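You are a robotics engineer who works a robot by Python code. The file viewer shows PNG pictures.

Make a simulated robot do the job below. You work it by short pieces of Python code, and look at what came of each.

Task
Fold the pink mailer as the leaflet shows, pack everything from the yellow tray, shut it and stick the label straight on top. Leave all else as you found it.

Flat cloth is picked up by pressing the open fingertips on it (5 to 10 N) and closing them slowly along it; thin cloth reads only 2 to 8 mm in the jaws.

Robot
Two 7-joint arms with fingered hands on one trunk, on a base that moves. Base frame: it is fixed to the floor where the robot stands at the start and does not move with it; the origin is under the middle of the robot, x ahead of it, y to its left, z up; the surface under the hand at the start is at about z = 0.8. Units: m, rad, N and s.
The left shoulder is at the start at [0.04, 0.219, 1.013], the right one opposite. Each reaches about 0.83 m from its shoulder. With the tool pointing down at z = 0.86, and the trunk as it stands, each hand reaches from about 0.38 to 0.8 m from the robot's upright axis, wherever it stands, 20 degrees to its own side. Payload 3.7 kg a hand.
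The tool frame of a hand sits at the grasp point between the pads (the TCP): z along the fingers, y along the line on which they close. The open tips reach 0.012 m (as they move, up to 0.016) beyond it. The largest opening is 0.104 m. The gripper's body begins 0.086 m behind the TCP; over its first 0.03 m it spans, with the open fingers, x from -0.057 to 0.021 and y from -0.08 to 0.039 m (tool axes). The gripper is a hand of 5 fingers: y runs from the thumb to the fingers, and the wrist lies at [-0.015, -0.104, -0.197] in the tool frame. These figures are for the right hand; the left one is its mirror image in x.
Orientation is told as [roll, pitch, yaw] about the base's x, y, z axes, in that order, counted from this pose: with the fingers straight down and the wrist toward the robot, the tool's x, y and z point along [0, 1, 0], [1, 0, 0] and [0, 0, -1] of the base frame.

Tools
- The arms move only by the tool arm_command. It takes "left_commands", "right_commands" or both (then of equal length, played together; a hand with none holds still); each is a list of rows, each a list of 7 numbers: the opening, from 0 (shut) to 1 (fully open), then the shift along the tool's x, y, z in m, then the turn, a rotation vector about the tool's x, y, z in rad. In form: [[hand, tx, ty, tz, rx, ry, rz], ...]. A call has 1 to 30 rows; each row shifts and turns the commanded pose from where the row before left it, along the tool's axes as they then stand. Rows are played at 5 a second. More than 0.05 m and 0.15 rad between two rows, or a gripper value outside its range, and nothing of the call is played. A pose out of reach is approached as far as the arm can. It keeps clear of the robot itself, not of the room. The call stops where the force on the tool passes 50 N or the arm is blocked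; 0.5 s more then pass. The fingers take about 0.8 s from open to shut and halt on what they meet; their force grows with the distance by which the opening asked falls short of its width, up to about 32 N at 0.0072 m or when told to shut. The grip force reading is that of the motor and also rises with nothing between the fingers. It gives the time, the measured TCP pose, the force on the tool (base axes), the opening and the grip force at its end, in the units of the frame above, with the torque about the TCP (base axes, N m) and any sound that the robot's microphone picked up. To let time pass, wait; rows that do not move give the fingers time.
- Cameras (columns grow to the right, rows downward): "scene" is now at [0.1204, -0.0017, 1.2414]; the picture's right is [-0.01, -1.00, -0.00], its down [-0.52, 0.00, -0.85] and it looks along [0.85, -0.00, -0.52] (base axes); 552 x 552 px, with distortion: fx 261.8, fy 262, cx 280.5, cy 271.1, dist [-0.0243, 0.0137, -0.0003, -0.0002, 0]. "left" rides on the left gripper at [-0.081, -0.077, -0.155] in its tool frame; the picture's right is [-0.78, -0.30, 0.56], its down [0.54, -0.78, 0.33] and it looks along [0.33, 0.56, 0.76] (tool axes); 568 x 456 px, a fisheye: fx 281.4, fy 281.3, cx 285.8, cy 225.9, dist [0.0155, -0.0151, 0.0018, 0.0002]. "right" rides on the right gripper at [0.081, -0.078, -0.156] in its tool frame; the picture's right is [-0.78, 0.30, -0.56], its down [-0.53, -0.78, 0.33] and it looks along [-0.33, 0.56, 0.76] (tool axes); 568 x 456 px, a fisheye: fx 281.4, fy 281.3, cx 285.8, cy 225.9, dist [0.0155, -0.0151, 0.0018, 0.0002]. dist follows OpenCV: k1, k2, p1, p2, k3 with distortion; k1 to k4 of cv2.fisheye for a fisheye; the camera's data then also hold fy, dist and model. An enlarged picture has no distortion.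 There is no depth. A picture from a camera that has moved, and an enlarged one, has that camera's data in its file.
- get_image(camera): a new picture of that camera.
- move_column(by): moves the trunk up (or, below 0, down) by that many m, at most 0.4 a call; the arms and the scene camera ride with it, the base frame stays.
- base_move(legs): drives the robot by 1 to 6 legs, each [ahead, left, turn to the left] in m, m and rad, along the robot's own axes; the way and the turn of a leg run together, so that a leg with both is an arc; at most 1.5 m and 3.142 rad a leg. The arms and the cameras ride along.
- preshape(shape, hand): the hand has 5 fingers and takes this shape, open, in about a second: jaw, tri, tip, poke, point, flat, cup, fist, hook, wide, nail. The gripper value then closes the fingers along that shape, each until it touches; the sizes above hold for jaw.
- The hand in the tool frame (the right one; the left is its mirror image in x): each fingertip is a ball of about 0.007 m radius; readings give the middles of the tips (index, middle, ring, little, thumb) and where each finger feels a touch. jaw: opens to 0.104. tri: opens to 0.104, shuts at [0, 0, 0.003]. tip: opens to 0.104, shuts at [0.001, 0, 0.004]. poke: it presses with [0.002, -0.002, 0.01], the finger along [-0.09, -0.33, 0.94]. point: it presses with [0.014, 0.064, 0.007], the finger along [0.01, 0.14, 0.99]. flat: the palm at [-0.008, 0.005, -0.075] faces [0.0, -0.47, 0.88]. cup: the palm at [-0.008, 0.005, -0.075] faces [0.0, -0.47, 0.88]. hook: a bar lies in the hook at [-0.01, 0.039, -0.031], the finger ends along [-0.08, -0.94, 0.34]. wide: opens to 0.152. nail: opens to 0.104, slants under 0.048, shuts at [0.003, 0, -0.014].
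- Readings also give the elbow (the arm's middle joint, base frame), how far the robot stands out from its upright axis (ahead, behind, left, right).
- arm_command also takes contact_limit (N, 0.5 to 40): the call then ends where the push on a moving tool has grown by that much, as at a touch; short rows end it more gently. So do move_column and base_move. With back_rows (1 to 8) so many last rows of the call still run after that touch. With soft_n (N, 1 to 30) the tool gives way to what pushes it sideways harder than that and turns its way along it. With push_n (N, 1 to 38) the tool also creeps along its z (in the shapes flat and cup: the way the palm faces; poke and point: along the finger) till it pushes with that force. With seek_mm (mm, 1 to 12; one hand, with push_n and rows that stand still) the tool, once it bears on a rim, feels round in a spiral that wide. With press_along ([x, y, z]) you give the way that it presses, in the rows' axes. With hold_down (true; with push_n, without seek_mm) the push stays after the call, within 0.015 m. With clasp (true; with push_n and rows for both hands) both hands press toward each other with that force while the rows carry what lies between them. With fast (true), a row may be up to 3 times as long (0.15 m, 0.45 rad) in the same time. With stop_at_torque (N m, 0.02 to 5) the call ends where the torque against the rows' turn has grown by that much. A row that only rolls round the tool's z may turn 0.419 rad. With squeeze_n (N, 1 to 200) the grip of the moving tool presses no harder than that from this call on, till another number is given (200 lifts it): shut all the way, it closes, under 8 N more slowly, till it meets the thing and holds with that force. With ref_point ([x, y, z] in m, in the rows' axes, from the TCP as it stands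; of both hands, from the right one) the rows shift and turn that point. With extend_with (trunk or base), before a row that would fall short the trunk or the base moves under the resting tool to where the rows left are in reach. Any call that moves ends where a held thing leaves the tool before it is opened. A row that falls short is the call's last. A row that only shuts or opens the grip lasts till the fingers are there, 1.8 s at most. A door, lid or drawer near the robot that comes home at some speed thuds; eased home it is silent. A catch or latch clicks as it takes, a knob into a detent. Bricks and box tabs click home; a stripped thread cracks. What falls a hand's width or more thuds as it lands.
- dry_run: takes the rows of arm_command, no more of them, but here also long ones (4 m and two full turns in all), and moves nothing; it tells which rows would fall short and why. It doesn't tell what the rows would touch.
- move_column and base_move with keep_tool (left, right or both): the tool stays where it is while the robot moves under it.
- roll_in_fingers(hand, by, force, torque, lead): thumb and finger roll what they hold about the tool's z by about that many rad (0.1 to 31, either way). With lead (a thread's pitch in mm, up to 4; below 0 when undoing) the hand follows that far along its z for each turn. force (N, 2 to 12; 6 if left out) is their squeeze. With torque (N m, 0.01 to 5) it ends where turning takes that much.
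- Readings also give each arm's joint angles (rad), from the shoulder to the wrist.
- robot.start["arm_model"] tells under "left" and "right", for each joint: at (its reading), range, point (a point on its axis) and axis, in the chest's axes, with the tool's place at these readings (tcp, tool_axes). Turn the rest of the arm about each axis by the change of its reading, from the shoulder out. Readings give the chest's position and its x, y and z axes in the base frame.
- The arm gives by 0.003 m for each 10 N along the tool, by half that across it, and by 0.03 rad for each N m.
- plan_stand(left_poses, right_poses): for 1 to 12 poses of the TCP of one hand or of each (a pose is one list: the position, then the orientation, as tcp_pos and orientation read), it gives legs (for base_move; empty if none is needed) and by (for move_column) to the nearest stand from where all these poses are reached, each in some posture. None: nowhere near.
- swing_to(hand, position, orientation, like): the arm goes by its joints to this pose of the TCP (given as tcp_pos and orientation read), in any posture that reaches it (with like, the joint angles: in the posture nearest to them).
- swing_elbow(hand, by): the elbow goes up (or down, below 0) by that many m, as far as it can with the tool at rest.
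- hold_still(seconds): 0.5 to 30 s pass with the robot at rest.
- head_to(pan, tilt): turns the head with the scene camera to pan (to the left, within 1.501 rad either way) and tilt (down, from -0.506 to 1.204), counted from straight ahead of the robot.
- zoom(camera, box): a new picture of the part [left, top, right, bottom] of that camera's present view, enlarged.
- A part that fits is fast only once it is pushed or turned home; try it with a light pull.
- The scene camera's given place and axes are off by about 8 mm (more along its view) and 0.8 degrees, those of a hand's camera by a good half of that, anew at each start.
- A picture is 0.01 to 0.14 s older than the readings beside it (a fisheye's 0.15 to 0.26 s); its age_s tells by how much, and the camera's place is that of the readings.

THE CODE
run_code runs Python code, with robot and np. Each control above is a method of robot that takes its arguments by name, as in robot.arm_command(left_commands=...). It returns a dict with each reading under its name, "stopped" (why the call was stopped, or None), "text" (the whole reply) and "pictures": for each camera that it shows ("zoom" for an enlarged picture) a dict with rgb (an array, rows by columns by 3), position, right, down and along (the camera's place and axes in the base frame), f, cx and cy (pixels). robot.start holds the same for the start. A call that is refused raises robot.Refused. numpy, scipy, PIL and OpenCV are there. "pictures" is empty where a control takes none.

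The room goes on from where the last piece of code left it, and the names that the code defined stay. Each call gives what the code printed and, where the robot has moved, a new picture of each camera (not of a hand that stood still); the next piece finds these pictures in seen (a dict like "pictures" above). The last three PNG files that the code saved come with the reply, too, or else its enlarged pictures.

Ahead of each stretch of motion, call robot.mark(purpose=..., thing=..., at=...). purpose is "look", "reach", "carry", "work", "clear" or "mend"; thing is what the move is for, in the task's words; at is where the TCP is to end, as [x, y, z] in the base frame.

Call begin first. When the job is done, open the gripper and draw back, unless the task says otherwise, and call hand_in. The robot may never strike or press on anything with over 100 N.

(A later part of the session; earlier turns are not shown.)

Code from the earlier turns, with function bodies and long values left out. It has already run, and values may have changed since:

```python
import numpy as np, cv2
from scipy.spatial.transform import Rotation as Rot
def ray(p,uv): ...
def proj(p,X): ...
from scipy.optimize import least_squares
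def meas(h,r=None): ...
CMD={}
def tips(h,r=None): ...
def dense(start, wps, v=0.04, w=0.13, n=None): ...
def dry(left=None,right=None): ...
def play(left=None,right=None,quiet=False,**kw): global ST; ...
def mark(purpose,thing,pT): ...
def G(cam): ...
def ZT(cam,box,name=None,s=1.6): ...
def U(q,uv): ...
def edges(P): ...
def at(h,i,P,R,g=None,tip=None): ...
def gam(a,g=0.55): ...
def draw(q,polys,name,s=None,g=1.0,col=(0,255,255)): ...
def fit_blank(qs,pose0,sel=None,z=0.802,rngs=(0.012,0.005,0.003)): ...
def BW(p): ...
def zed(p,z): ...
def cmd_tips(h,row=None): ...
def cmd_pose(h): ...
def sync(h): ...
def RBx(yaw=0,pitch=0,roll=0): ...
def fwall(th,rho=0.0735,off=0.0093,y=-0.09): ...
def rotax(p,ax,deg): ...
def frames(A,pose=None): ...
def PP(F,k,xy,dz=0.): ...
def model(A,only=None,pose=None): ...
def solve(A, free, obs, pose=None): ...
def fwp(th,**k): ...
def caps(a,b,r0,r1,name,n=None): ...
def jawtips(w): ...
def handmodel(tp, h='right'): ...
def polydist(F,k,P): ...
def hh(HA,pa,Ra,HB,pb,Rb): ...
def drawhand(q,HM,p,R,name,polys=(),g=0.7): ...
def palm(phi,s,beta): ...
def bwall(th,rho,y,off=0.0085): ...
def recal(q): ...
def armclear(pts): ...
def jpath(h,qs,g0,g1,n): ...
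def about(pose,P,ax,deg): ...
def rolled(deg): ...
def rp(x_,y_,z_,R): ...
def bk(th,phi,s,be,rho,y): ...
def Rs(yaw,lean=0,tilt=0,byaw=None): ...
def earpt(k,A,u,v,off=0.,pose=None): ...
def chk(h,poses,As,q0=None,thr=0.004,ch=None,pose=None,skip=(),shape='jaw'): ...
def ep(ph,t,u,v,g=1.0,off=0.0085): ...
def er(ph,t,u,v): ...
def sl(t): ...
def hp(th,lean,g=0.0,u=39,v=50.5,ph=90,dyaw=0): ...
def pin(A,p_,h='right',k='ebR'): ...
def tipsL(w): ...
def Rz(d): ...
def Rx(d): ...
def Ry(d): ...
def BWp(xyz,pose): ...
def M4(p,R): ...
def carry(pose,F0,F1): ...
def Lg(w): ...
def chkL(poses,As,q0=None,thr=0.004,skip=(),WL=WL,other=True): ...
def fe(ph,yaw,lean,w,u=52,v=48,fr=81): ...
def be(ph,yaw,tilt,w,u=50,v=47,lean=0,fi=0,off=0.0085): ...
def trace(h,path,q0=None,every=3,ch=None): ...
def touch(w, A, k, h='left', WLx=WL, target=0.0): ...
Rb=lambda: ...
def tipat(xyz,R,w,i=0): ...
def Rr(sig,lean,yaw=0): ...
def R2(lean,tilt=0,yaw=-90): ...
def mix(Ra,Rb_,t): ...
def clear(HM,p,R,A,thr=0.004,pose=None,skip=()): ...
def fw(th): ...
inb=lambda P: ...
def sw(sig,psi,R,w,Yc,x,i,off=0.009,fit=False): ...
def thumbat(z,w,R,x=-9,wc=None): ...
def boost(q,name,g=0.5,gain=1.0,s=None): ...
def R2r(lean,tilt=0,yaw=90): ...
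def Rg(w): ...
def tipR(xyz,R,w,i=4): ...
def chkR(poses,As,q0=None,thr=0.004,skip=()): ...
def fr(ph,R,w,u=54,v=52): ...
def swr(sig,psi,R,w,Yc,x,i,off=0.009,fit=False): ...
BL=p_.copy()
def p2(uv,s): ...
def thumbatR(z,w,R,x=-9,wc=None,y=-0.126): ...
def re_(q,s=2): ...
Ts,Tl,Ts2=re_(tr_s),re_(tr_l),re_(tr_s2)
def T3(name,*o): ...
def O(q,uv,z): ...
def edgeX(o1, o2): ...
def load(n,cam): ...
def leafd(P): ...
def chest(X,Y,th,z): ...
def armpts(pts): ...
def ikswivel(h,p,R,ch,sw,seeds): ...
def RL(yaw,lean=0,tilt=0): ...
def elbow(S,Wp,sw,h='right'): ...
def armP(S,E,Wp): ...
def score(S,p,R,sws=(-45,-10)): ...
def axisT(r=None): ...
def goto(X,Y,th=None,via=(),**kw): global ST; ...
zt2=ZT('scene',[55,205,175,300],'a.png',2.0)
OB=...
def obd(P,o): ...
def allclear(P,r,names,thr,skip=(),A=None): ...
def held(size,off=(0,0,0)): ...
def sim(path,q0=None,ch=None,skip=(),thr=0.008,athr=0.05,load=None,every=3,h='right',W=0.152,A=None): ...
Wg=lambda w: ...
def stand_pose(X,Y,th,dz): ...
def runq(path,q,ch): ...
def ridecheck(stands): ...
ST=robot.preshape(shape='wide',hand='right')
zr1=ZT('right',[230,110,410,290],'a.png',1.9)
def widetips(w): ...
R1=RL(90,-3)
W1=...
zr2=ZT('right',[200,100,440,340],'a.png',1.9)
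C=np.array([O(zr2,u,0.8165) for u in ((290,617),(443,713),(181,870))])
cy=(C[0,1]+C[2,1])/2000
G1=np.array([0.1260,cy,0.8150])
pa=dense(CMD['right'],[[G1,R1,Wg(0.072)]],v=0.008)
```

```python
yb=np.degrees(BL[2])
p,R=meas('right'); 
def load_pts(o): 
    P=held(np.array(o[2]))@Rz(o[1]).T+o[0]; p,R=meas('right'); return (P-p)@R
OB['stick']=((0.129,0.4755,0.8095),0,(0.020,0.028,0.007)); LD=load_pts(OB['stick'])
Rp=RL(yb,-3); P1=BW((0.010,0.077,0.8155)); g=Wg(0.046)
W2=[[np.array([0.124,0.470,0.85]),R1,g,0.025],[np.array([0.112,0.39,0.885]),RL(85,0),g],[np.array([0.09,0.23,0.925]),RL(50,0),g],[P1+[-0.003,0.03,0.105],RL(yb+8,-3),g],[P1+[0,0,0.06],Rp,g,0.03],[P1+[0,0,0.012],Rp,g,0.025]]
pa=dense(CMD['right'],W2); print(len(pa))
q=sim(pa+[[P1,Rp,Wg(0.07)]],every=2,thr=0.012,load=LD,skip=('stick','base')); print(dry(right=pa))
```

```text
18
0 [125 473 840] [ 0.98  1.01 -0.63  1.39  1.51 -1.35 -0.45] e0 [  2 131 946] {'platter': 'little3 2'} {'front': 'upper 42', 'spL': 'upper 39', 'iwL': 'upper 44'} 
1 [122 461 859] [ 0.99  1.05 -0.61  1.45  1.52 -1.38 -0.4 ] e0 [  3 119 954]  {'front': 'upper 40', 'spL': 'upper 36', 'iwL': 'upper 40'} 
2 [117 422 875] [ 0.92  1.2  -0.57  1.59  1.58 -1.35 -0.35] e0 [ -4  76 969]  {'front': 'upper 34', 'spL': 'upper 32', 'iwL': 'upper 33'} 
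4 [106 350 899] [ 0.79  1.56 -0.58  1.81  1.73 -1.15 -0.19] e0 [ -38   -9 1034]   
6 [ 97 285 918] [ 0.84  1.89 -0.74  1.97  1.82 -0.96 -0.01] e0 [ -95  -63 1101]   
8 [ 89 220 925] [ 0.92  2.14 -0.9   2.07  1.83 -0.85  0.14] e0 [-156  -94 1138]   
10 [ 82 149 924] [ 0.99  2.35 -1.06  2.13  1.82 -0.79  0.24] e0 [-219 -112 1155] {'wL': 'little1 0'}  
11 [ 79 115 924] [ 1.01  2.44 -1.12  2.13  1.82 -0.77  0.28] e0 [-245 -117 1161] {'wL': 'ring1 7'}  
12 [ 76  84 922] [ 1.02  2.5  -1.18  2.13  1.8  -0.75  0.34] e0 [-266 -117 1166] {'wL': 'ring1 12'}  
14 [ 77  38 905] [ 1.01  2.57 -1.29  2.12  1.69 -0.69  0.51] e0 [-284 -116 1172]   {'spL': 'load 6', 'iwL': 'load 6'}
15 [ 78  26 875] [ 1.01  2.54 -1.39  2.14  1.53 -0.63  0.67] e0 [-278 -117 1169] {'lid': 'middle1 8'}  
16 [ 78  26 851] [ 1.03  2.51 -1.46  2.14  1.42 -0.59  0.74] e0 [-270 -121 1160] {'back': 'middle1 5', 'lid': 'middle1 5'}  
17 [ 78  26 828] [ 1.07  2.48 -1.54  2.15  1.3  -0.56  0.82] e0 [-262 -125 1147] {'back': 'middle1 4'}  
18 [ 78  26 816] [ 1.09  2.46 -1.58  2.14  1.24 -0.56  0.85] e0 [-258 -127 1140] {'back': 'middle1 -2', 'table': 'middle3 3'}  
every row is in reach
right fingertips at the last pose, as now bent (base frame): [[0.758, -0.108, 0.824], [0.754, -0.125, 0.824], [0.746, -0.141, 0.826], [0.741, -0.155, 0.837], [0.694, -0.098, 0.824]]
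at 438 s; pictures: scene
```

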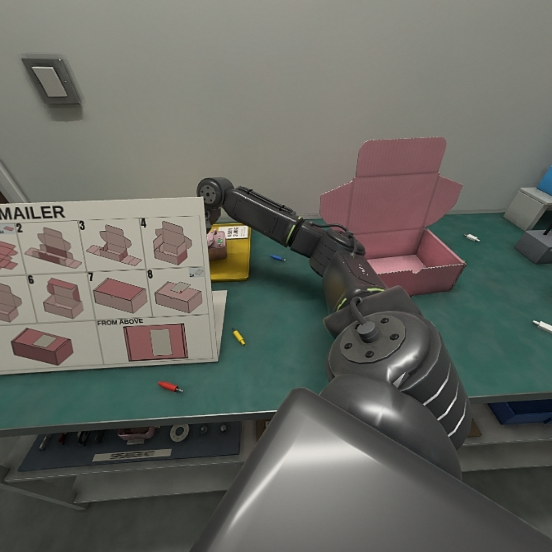

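```python
P1=BW((0.000,0.076,0.8150))
W2=[[np.array([0.122,0.474,0.85]),R1,g,0.025],[np.array([0.108,0.39,0.89]),RL(85,0),g],[np.array([0.072,0.23,0.93]),RL(50,0),g],[P1+[-0.008,0.03,0.11],RL(yb+8,-3),g],[P1+[0,0,0.07],Rp,g,0.03],[P1+[0,0,0.008],Rp,g,0.025]]
pa=dense(CMD['right'],W2); print(len(pa))
q=sim(pa+[[P1,Rp,Wg(0.068)]],every=30,thr=0.008,athr=0.03,load=LD,skip=('stick','base'))
mark('carry','stickers',P1)
play(right=pa)
zr2=ZT('right',[150,100,410,360],'a.png',1.8)
```

```text
18
0 [123 475 841] [ 0.98  1.01 -0.63  1.4   1.51 -1.36 -0.45] e0 [  2 133 945] {'platter': 'little3 4'}  
2 [113 424 879] [ 0.93  1.19 -0.57  1.6   1.57 -1.36 -0.33] e0 [ -3  78 969] {'leaf': 'cam 8'}  
18 [ 69  25 815] [ 1.27  2.49 -1.62  2.17  1.23 -0.69  0.77] e0 [-279 -141 1102] {'table': 'middle3 3'}  
t 442.9 stopped None
right pos [ 69.7  25.9 824.7] ypr [ 3.7 -0.1  2.9] F [-1.2  0.3  0.4] Tq [-0.02 -0.02  0.03] w 0.049 ff 12.3 elb [-284. -148. 1075.] q [1.384, 2.498, -1.593, 2.175, 1.25, -0.813, 0.71]
  | right_touch: [[0.0059, 0.0276, 0.0032], [-0.0115, 0.0283, 0.0039], [-0.0232, 0.0282, -0.0002], -, [0.0001, -0.0256, 0.0036]]
  | right joints allow a turn about the tool's z of: [2.269, -3.491]
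at 443 s; pictures: scene, right, a.png
```

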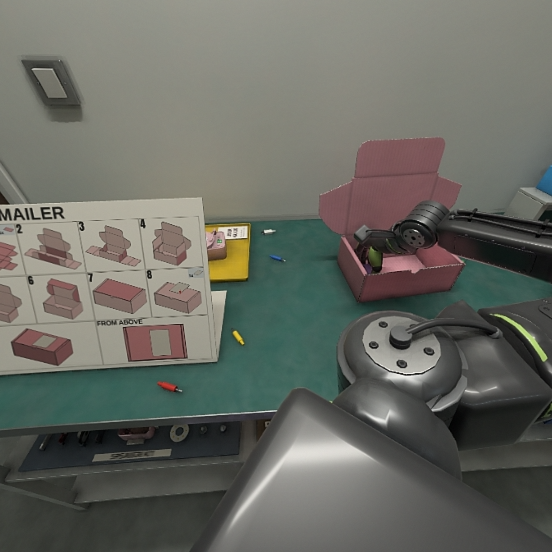

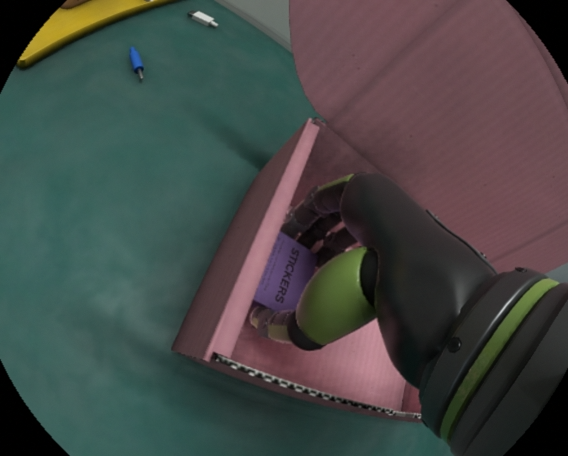

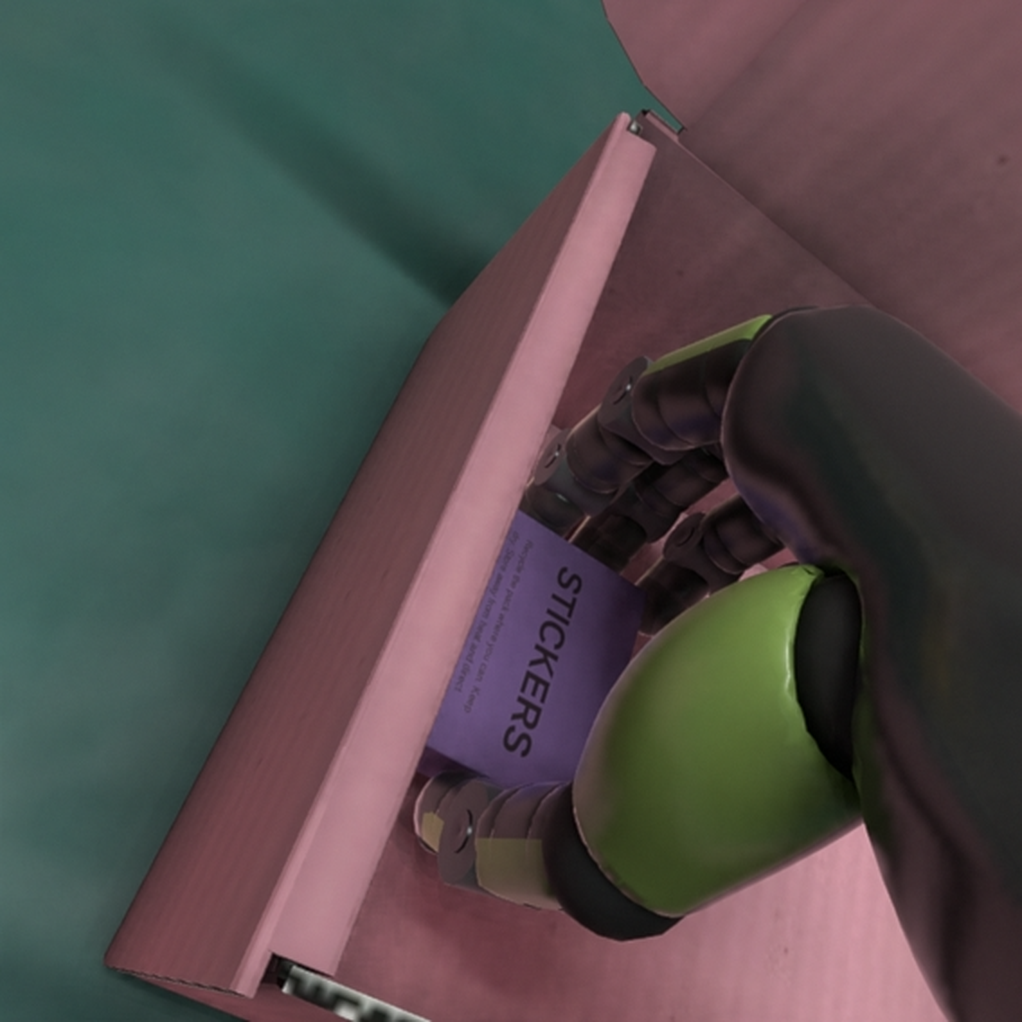

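```python
del OB['stick']
G2=np.array([0.1705,0.579,0.817]); R2_=RL(96.2,2,4)
down=dense(CMD['right'],[[P1+[0,0,-0.0005],Rp,g]],v=0.005)
rel=[[down[-1][0],Rp,Wg(0.058)],[down[-1][0],Rp,Wg(0.066)]]
W3=[[P1+[-0.002,0,0.06],Rp,Wg(0.068),0.03],[P1+[-0.012,0.03,0.11],RL(yb+10,-2),Wg(0.068)],[np.array([0.078,0.23,0.93]),RL(55,0),Wg(0.08)],[np.array([0.148,0.39,0.905]),RL(92,-2),Wg(0.095)],[np.array([0.168,0.525,0.872]),RL(96,1,4),Wg(0.103)],[G2+[0,-0.002,0.026],R2_,Wg(0.103),0.025]]
pa=dense(rel[-1],W3); print(len(pa))
q=sim(down+rel+pa+[[G2,R2_,Wg(0.103)]],every=4,thr=0.02,athr=0.045,skip=('base','iwL','spL','back','front'))
```

```text
20
0 [ 69  25 819] [ 1.39  2.49 -1.62  2.17  1.22 -0.8   0.72] e0 [-284 -149 1074] {'table': 'middle3 7'}  
1 [ 69  25 814] [ 1.4   2.48 -1.63  2.17  1.21 -0.8   0.73] e0 [-283 -149 1073] {'table': 'middle3 2'}  
2 [ 69  25 814] [ 1.4   2.48 -1.63  2.17  1.21 -0.8   0.73] e0 [-283 -149 1073] {'table': 'middle3 2'}  
3 [ 69  25 814] [ 1.4   2.48 -1.63  2.17  1.21 -0.8   0.73] e0 [-283 -149 1073] {'table': 'middle3 2'}  
4 [ 68  25 843] [ 1.37  2.5  -1.53  2.17  1.31 -0.85  0.69] e0 [-288 -148 1082] {'lid': 'middle1 11'}  
5 [ 67  25 874] [ 1.34  2.52 -1.41  2.17  1.41 -0.91  0.64] e0 [-293 -147 1091] {'lid': 'middle1 16'}  
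8 [ 59  95 928] [ 1.34  2.42 -1.18  2.18  1.67 -1.04  0.34] e0 [-260 -144 1092]   
9 [ 62 127 929] [ 1.33  2.33 -1.15  2.17  1.7  -1.04  0.28] e0 [-234 -139 1089] {'wL': 'little2 18'}  
12 [ 77 227 930] [ 1.3   2.   -1.07  2.07  1.74 -1.1   0.08] e0 [-138 -102 1074]   
16 [135 353 912] [ 1.31  1.44 -1.03  1.56  1.83 -1.28 -0.45] e0 [ -21   20 1028]   
20 [166 506 878] [ 1.37  0.95 -1.07  1.07  1.75 -1.26 -0.71] e0 [  13  168 1004] {'platter': 'thumb3 17'}  
21 [169 535 868] [ 1.38  0.87 -1.08  0.98  1.73 -1.23 -0.76] e0 [  11  195 1001] {'speaker': 'thumb3 12', 'platter': 'thumb3 6'}  
22 [170 559 856] [ 1.38  0.79 -1.09  0.89  1.71 -1.21 -0.79] e0 [  8 219 999] {'speaker': 'thumb3 8', 'platter': 'thumb3 -4'}  
23 [170 577 843] [ 1.38  0.73 -1.09  0.81  1.7  -1.18 -0.82] e0 [  4 238 996] {'platter': 'thumb3 12', 'usb': 'thumb3 17'} {'leaf': 'fore 41'} 
24 [170 579 817] [ 1.34  0.72 -1.09  0.8   1.71 -1.14 -0.85] e0 [  1 240 984] {'platter': 'thumb2 13', 'usb': 'thumb3 9', 'rimL': 'index3 -0', 'table': 'thumb3 2'}
at 443 s; pictures: none, as the robot has not moved
```

```python
W3=[[P1+[-0.002,0,0.06],Rp,Wg(0.068),0.03],[P1+[-0.012,0.03,0.11],RL(yb+10,-2),Wg(0.068)],[np.array([0.078,0.23,0.93]),RL(55,0),Wg(0.08)],[np.array([0.148,0.39,0.905]),RL(92,-2),Wg(0.095)],[np.array([0.165,0.535,0.882]),RL(96,1,4),Wg(0.103)],[G2+[-0.001,-0.003,0.052],R2_,Wg(0.103),0.03],[G2+[0,0,0.024],R2_,Wg(0.103),0.02]]
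pa=dense(rel[-1],W3)
q=sim(down+rel+pa,every=40,thr=0.010,athr=0.042,skip=('base','iwL','spL','back','front','table'))
t=dry(right=down+rel+pa); print(t)
assert t.startswith('every row')
mark('carry','stickers',P1); play(right=down+rel)
mark('reach','USB cable box',G2); play(right=pa)
zr2=ZT('right',[200,130,420,350],'a.png',1.9)
ZT('scene',[150,130,450,400],'b.png',1.8)
```

```text
0 [ 69  25 819] [ 1.39  2.49 -1.62  2.17  1.22 -0.8   0.72] e0 [-284 -149 1074]   
22 [168 566 875] [ 1.43  0.77 -1.09  0.86  1.7  -1.24 -0.77] e0 [   7  228 1008]  {'leaf': 'fore 40'} 
23 [170 577 863] [ 1.42  0.72 -1.09  0.81  1.7  -1.21 -0.8 ] e0 [   4  240 1005]  {'leaf': 'fore 35'} 
24 [171 579 841] [ 1.38  0.72 -1.09  0.8   1.7  -1.18 -0.82] e0 [  3 241 995]  {'leaf': 'fore 40'} 
every row is in reach
right fingertips at the last pose, as now bent (base frame): [[0.988, 0.422, 0.839], [1.005, 0.419, 0.839], [1.02, 0.411, 0.843], [1.034, 0.407, 0.856], [0.98, 0.358, 0.835]]
t 444.6 stopped None
right pos [ 69.7  24.4 815.5] ypr [ 3.7 -0.1  2.9] F [-1.3  0.4 -0.8] Tq [-0.03  0.01  0.02] w 0.0676 ff 0.0 elb [-283. -148. 1077.] q [1.393, 2.492, -1.625, 2.173, 1.218, -0.798, 0.724]
  | left_mean force: [0.12, 0.08, 0.05]
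  | right_mean force: [-0.44, -0.01, 0.89]
  | right_touch: [-, [-0.0164, 0.0437, 0.0121], -, -, -]
  | right joints allow a turn about the tool's z of: [2.269, -3.491]
t 450.0 stopped None
right pos [172.1 577.3 841.2] ypr [96.2 -4.1 -1.9] F [-0.1 -0.1 -0.4] Tq [-0.01  0.02  0.04] w 0.1008 ff 0.0 elb [  8. 231. 996.] q [1.396, 0.749, -1.129, 0.846, 1.726, -1.169, -0.798]
  | right joints allow a turn about the tool's z of: [2.443, -0.349]
at 450 s; pictures: scene, right, a.png, b.png
```

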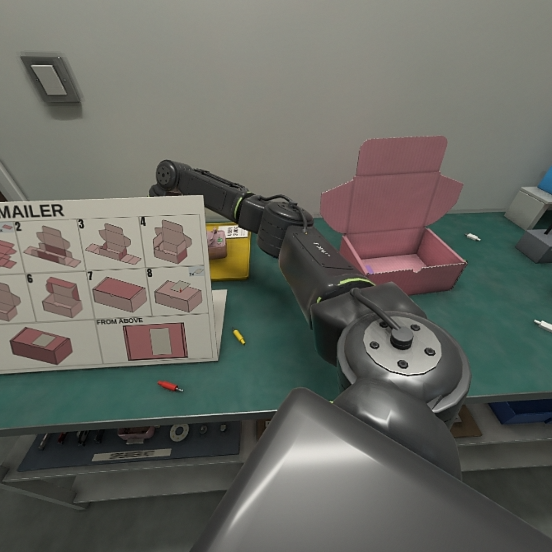

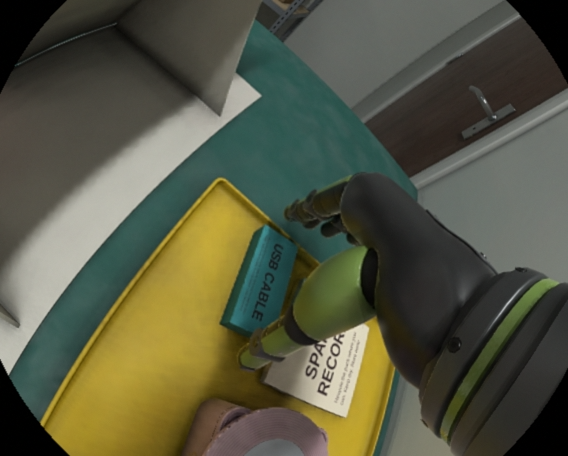

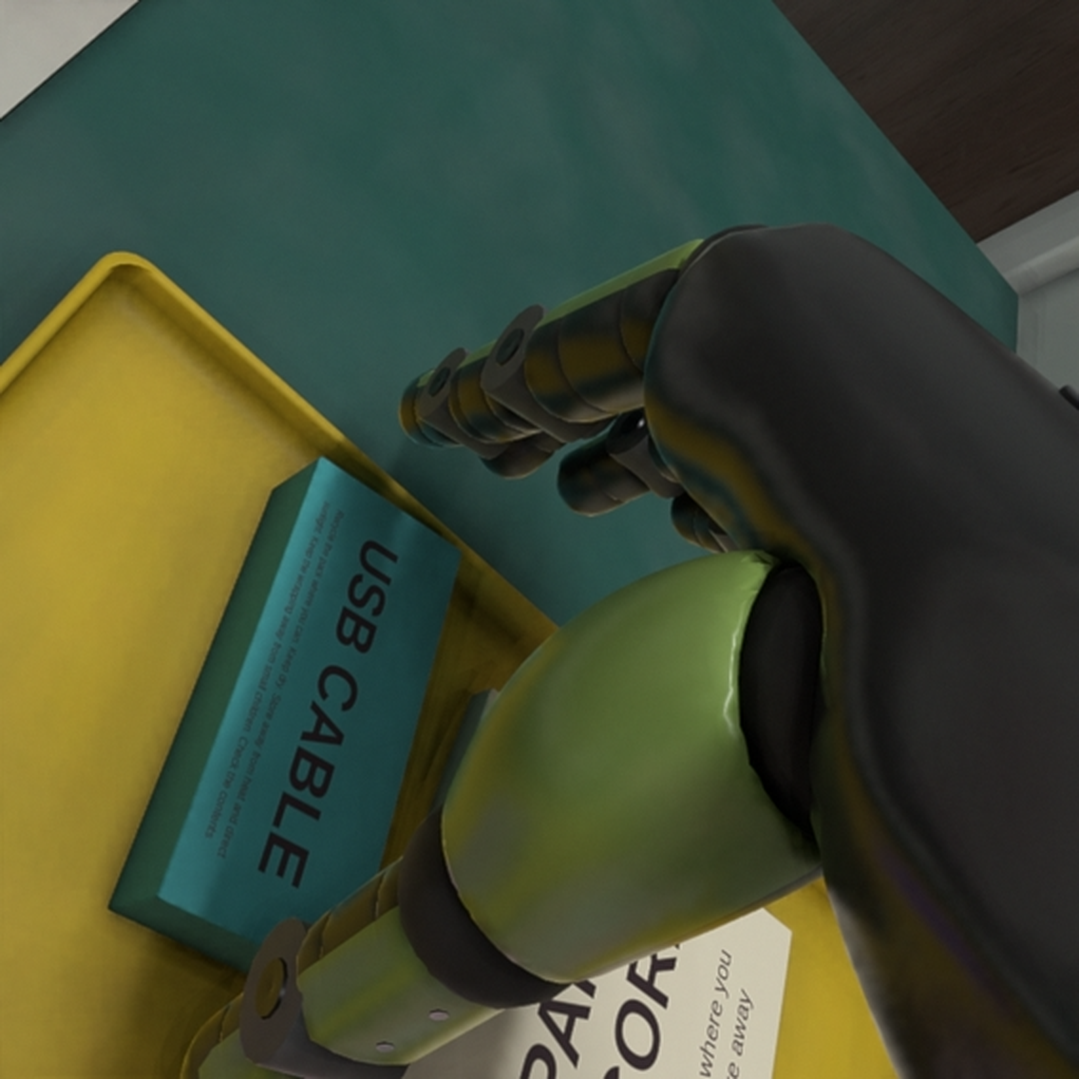

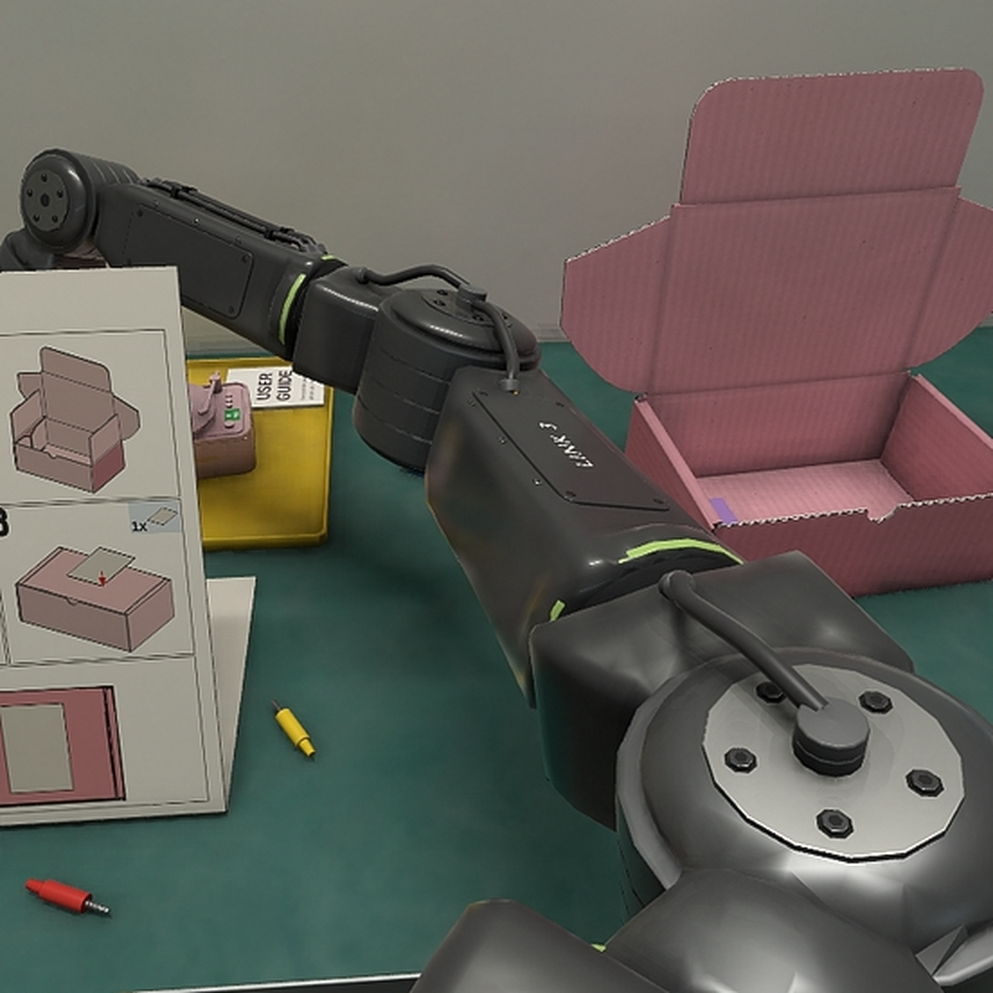

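```python
gr3=G('right'); gr3['s']=1
print(T3('usb near left top',(zr2,(322,456)),(zr1,(748,315))))
T3('usb near right top',(zr2,(158,896)),(zt2,(300,599))); T3('usb near right bottom',(zr2,(109,907)),(zt2,(323,636)))
print([O(zr2,u,0.8205).tolist() for u in ((322,456),(461,550),(158,896))])
print('rim top',O(zr2,(330,428),0.8095),O(zr2,(540,615),0.8095),'rim foot',O(zr2,(290,452),0.8025))
T3('record far left top',(zr2,(791,930)),(zt2,(322,355)),(Ts,(104,327)))
print((tips('right')*1000).round(1))
zr3=ZT('right',[230,300,410,456],'a.png',1.8)
```

```text
usb near left top [150.1 618.6 820.7] [0.4 0.4]
[0.15014758 0.61863295 0.82072757]
usb near right top [161.2 535.4 819.2] [0.1 0.1]
usb near right bottom [160.5 535.6 802.9] [0.7 0.7]
[[149.8, 619.0, 820.5], [184.9, 623.7, 820.5], [160.8, 534.9, 820.5]]
rim top [151.9 635.2 809.5] [214.9 633.7 809.5] rim foot [149.2 629.2 802.5]
record far left top [312.4 614.4 804.9] [0.7 1.1 1.5]
[[160.5 630.2 841.2]
 [177.1 635.9 841.7]
 [192.9 639.  846.6]
 [207.5 633.4 862.8]
 [178.7 519.1 835.2]]
at 450 s; pictures: a.png
```

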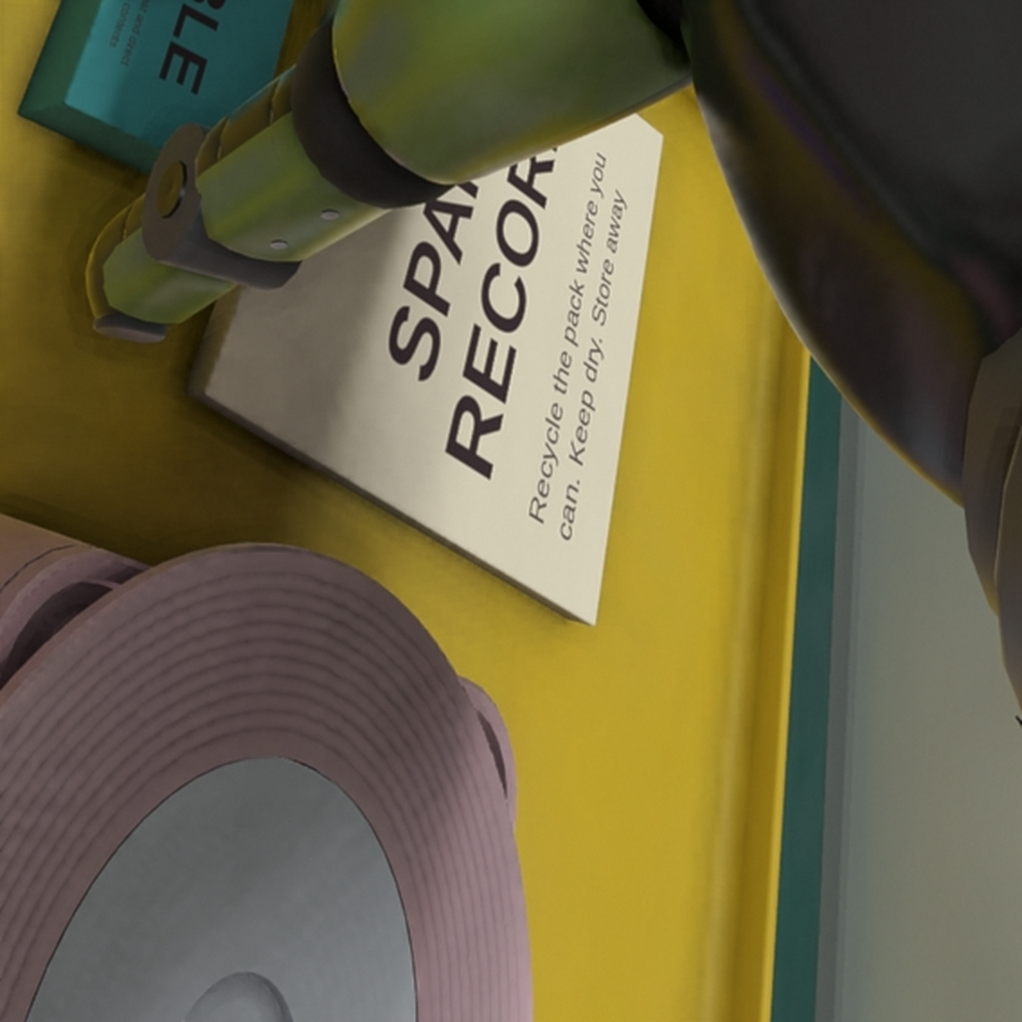

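```python
T3('record near right top',(zr3,(207,396)),(Ts,(250,523)),(Ts2,(241,501))); T3('record near right bottom',(zr3,(189,387)),(Ts,(256,536)),(Ts2,(239,517)))
print([O(zr3,u,0.807).tolist() for u in ((207,396),(595,625),(661,135))])
G2=np.array([0.1705,0.5785,0.8175]); R2_=RL(97,2,4)
pa=dense(CMD['right'],[[G2+[0,0.001,0.008],R2_,Wg(0.103)],[G2,R2_,Wg(0.102)]],v=0.008)
play(right=pa+[[G2,R2_,Wg(0.088)],[G2,R2_,Wg(0.075)],[G2,R2_,Wg(0.075)]],squeeze_n=14); print(ST['right_fingertips']); print((tips('right')*1000).round(1))
```

```text
record near right top [209.4 512.5 809.9] [0.8 1.6 0.8]
record near right bottom [209.8 513.5 803.5] [0.5 0.8 0.3]
[[212.0, 512.8, 807.0], [311.1, 513.1, 807.0], [310.1, 612.0, 807.0]]
t 452.3 stopped None
right pos [170.7 581.2 820.5] ypr [97.1 -4.4 -1.8] F [0.1 2.3 3.5] Tq [0.15 0.05 0.02] w 0.094 ff 14.0 elb [  5. 238. 984.] q [1.353, 0.737, -1.112, 0.82, 1.738, -1.147, -0.85]
  | left_mean force: [0.17, -0.54, 0.04]
  | right_mean force: [0.11, 1.16, 3.05]
  | right_touch: [[0.0074, 0.0496, 0.0054], [-0.0078, 0.0536, 0.0123], -, -, [0.0002, -0.0386, -0.0038]]
  | right joints allow a turn about the tool's z of: [2.443, -0.349]
[[0.0055, 0.0515, 0.0052], [-0.0104, 0.0528, 0.0034], [-0.0274, 0.0502, -0.0008], [-0.043, 0.0499, -0.0165], [-0.0009, -0.0444, 0.0045]]
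[[159.  631.9 819.1]
 [174.6 634.9 821.5]
 [191.7 634.1 826. ]
 [206.9 634.4 842.1]
 [177.1 537.7 812.6]]
at 452 s; pictures: scene, right
```

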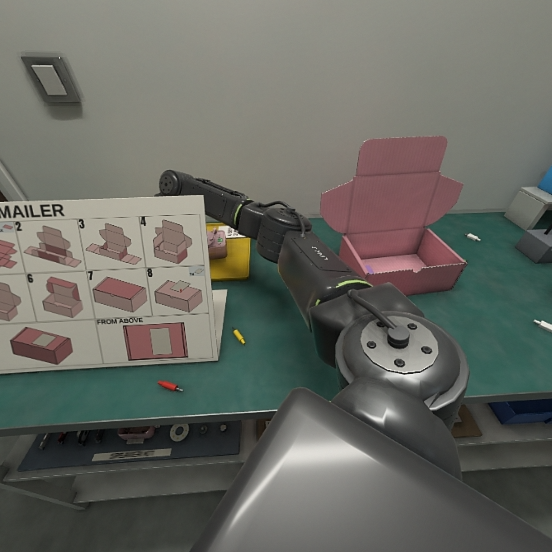

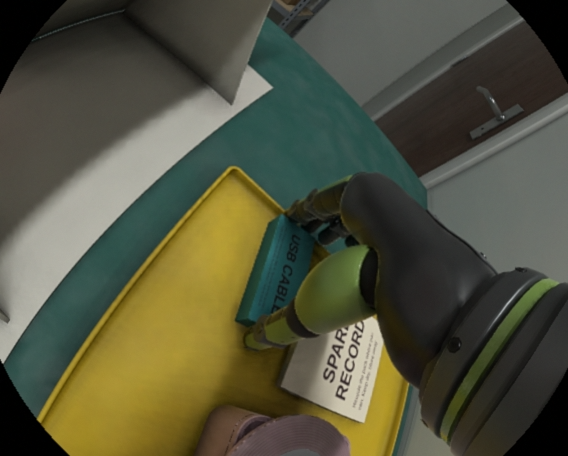

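```python
zr2=ZT('right',[210,180,390,360],'a.png',1.9)
print(ST['text'])
for n,P in (('nl top',(0.1498,0.619,0.820)),('nl bot',(0.1498,0.619,0.803)),('nr top',(0.161,0.535,0.820)),('nr bot',(0.161,0.535,0.803))): print(n,proj(zr2,np.array(P))*1.9)
```

```text
t: 452.3
left_tcp_pos: [0.5597, 0.5926, 0.9507]
left_orientation: [0.472, -0.348, -1.125]
left_force: [-0.1, 0.3, -0.2]
left_mean force: [0.17, -0.54, 0.04]
left_torque: [-0.01, 0.01, -0.02]
left_grip_width: 0.0201
left_finger_force: 0.1
left_shape: wide
left_fingertips: [[-0.0055, 0.0174, 0.0048], [0.0111, 0.0183, 0.005], [0.0275, 0.0177, 0.0002], [0.043, 0.0207, -0.0125], [0.0, -0.0179, 0.0029]]
left_joint angles: [1.834, 1.072, -1.667, 2.166, -1.056, 0.555, 2.258]
left_elbow: [0.1531, 0.8265, 1.0712]
right_tcp_pos: [0.9875, 0.391, 0.8205]
right_orientation: [-0.031, -0.077, 1.371]
right_force: [0.8, 2.2, 3.5]
right_mean force: [0.11, 1.16, 3.05]
right_torque: [0.16, 0.0, 0.02]
right_grip_width: 0.094
right_finger_force: 14.0
right_shape: wide
right_fingertips: [[0.0055, 0.0515, 0.0052], [-0.0104, 0.0528, 0.0034], [-0.0274, 0.0502, -0.0008], [-0.043, 0.0499, -0.0165], [-0.0009, -0.0444, 0.0045]]
right_touch: [[0.0074, 0.0496, 0.0054], [-0.0078, 0.0536, 0.0123], -, -, [0.0002, -0.0386, -0.0038]]
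right_joint angles: [1.353, 0.737, -1.112, 0.82, 1.738, -1.147, -0.85]
right_elbow: [0.7207, 0.1181, 0.9839]
right joints allow a turn about the tool's z of: [2.443, -0.349]
trunk travel left (down, up): [-0.267, 0.204]
robot x, y, heading: [0.2504, 0.3089, 0.585]
stands out: [0.73, 0.412, 0.554, 0.492]
chest position: [0.2552, 0.3109, 1.0286]
chest axes: [[0.8333, 0.5528, -0.0016], [-0.5528, 0.8333, 0.0], [0.0013, 0.0009, 1.0]]
head pan, tilt: [-1.0, 0.7]
nl top [423.27362906 229.37622559]
nl bot [355.46813148 273.02763062]
nr top [220.79331139 815.8624184 ]
nr bot [146.78138292 831.9074106 ]
at 452 s; pictures: a.png
```

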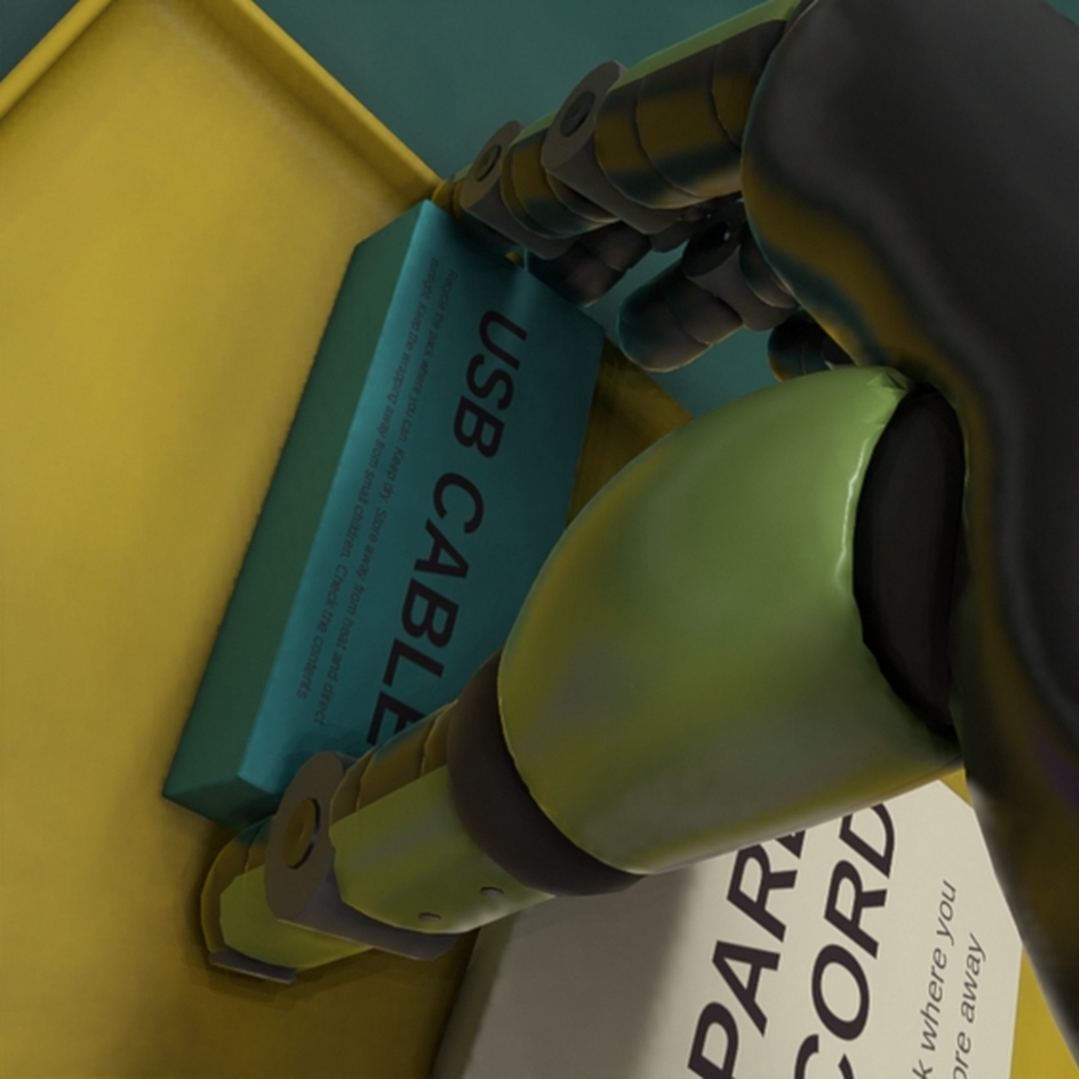

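```python
g=Wg(0.075)
mark('carry','USB cable box',BW((-0.044,-0.015,0.82)))
pa=dense(CMD['right'],[[G2+[0,-0.008,0.002],R2_,g],[G2+[0,-0.010,0.03],R2_,g]],v=0.01)
play(right=pa); print(ST['right_fingertips']); print((tips('right')*1000).round(1))
zr2=ZT('right',[210,180,390,360],'a.png',1.9)
```

```text
t 454.1 stopped None
right pos [170.9 569.3 847.9] ypr [97.  -3.8 -1.8] F [ 0.3 -0.4 -1.1] Tq [0.   0.   0.02] w 0.0833 ff 14.2 elb [  6. 227. 994.] q [1.389, 0.777, -1.103, 0.885, 1.719, -1.197, -0.796]
  | right_touch: [[0.0063, 0.0437, 0.0012], [-0.0109, 0.0433, 0.0033], -, -, [0.0002, -0.0424, 0.0039]]
  | right joints allow a turn about the tool's z of: [2.618, -0.349]
[[0.006, 0.0482, 0.0056], [-0.0111, 0.0497, 0.004], [-0.0266, 0.0453, 0.0004], [-0.043, 0.0445, -0.0129], [-0.0001, -0.0455, 0.0042]]
[[159.2 616.7 845.4]
 [175.9 620.1 847.6]
 [191.7 617.4 851.4]
 [207.8 617.6 865.1]
 [176.6 524.6 840.7]]
at 454 s; pictures: scene, right, a.png
```

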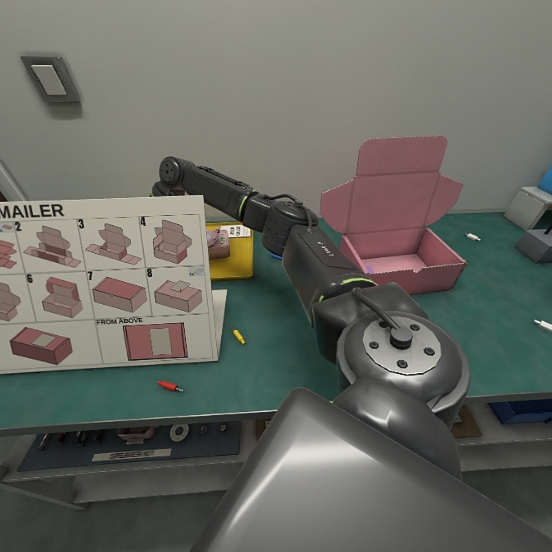

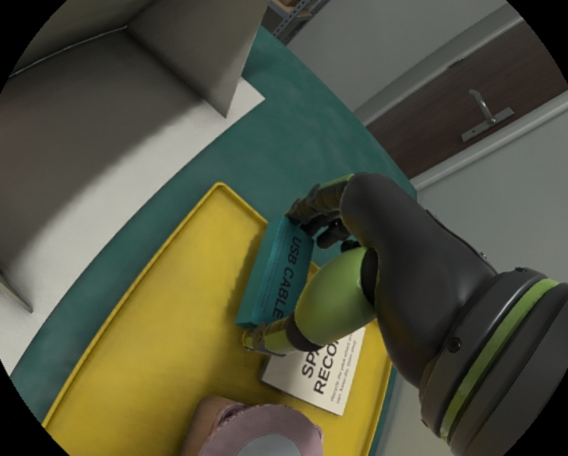

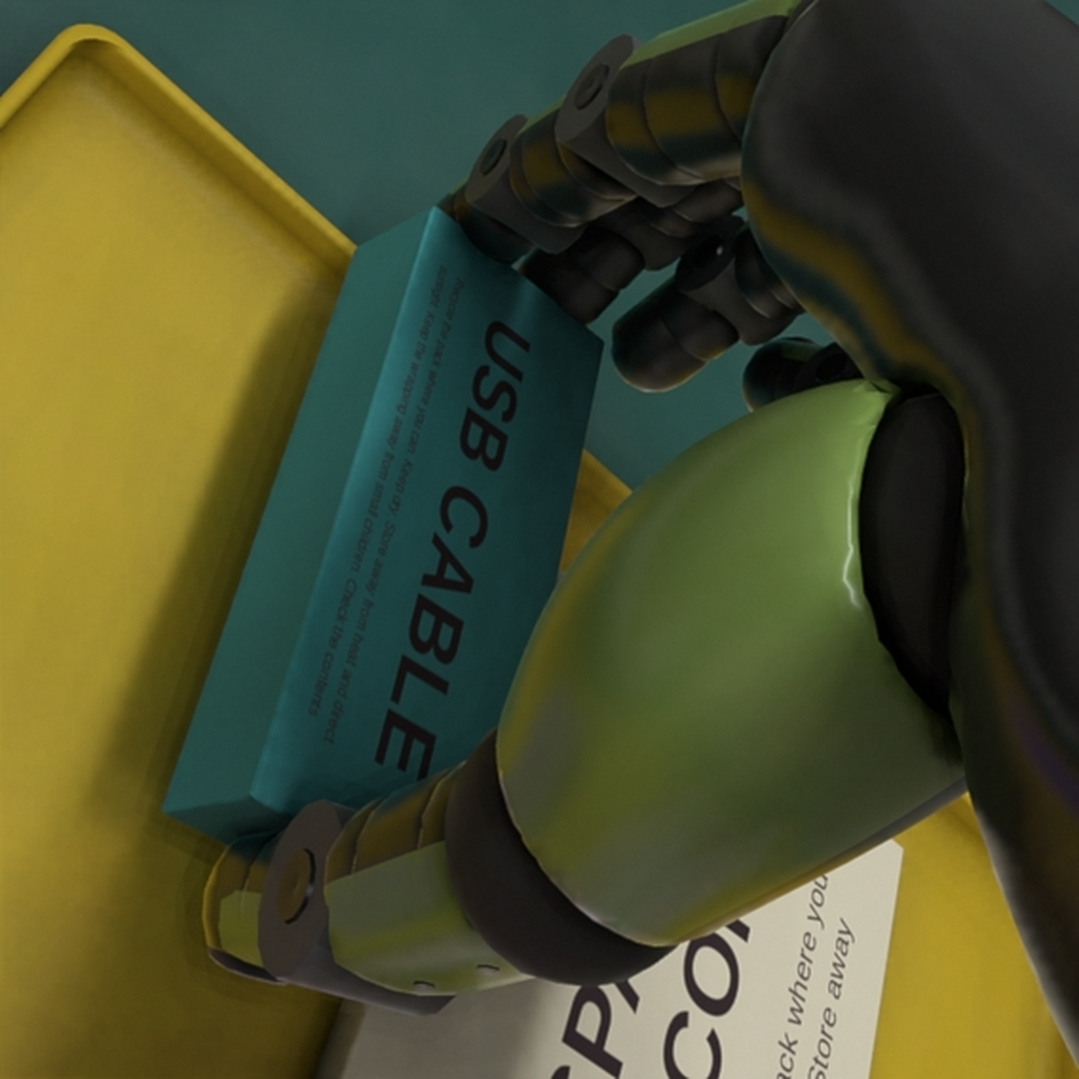

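```python
zs3=ZT('scene',[195,210,275,290],'a.png',1.9)
zr3=ZT('right',[150,300,410,456],'b.png',1.8)
print('tray near left',O(zr2,(88,28),0.8115), 'before',O(dict(zr1),(654,184),0.8115))
print('record far left',O(zr2,(902,847),0.807))
p,R=meas('right')
def fitbox(q,obs,size,x0):
    def un(v): return v[:3],Rot.from_euler('ZYX',v[3:],degrees=True).as_matrix()
    def f(v):
        c,Rm=un(v); r=[]
        for qq,uv,sg in obs:
            d=ray(*U(qq,uv))[0]; w=c+Rm@(np.array(sg)*size)-qq['position']; r+=list((w-d*(w@d))*1000)
        return r
    s_=least_squares(f,x0,x_scale=[.001]*3+[1]*3); print((s_.x[:3]*1000).round(1),s_.x[3:].round(1),np.linalg.norm(s_.fun.reshape(-1,3),axis=1).round(1)); return un(s_.x)
c,Rm=fitbox(zr2,[(zr2,(436,206),(-1,1,1)),(zr2,(603,338),(1,1,1)),(zr2,(252,795),(-1,-1,1)),(zr2,(163,809),(-1,-1,-1)),(zr2,(357,247),(-1,1,-1))],np.array([0.0178,0.0426,0.0087]),[0.171,0.57,0.84,7,0,0])
print('in hand',((c-p)@R*1000).round(1))
```

```text
tray near left [ 96.9 624.3 811.5] before [ 99.1 632.4 811.5]
record far left [308.1 606.2 807. ]
[171.1 569.9 840.1] [ 8.7  4.7 -0.9] [0.2 0.1 0.1 0.1 0.2]
in hand [-0.1  0.1  7.8]
at 454 s; pictures: a.png, b.png
```

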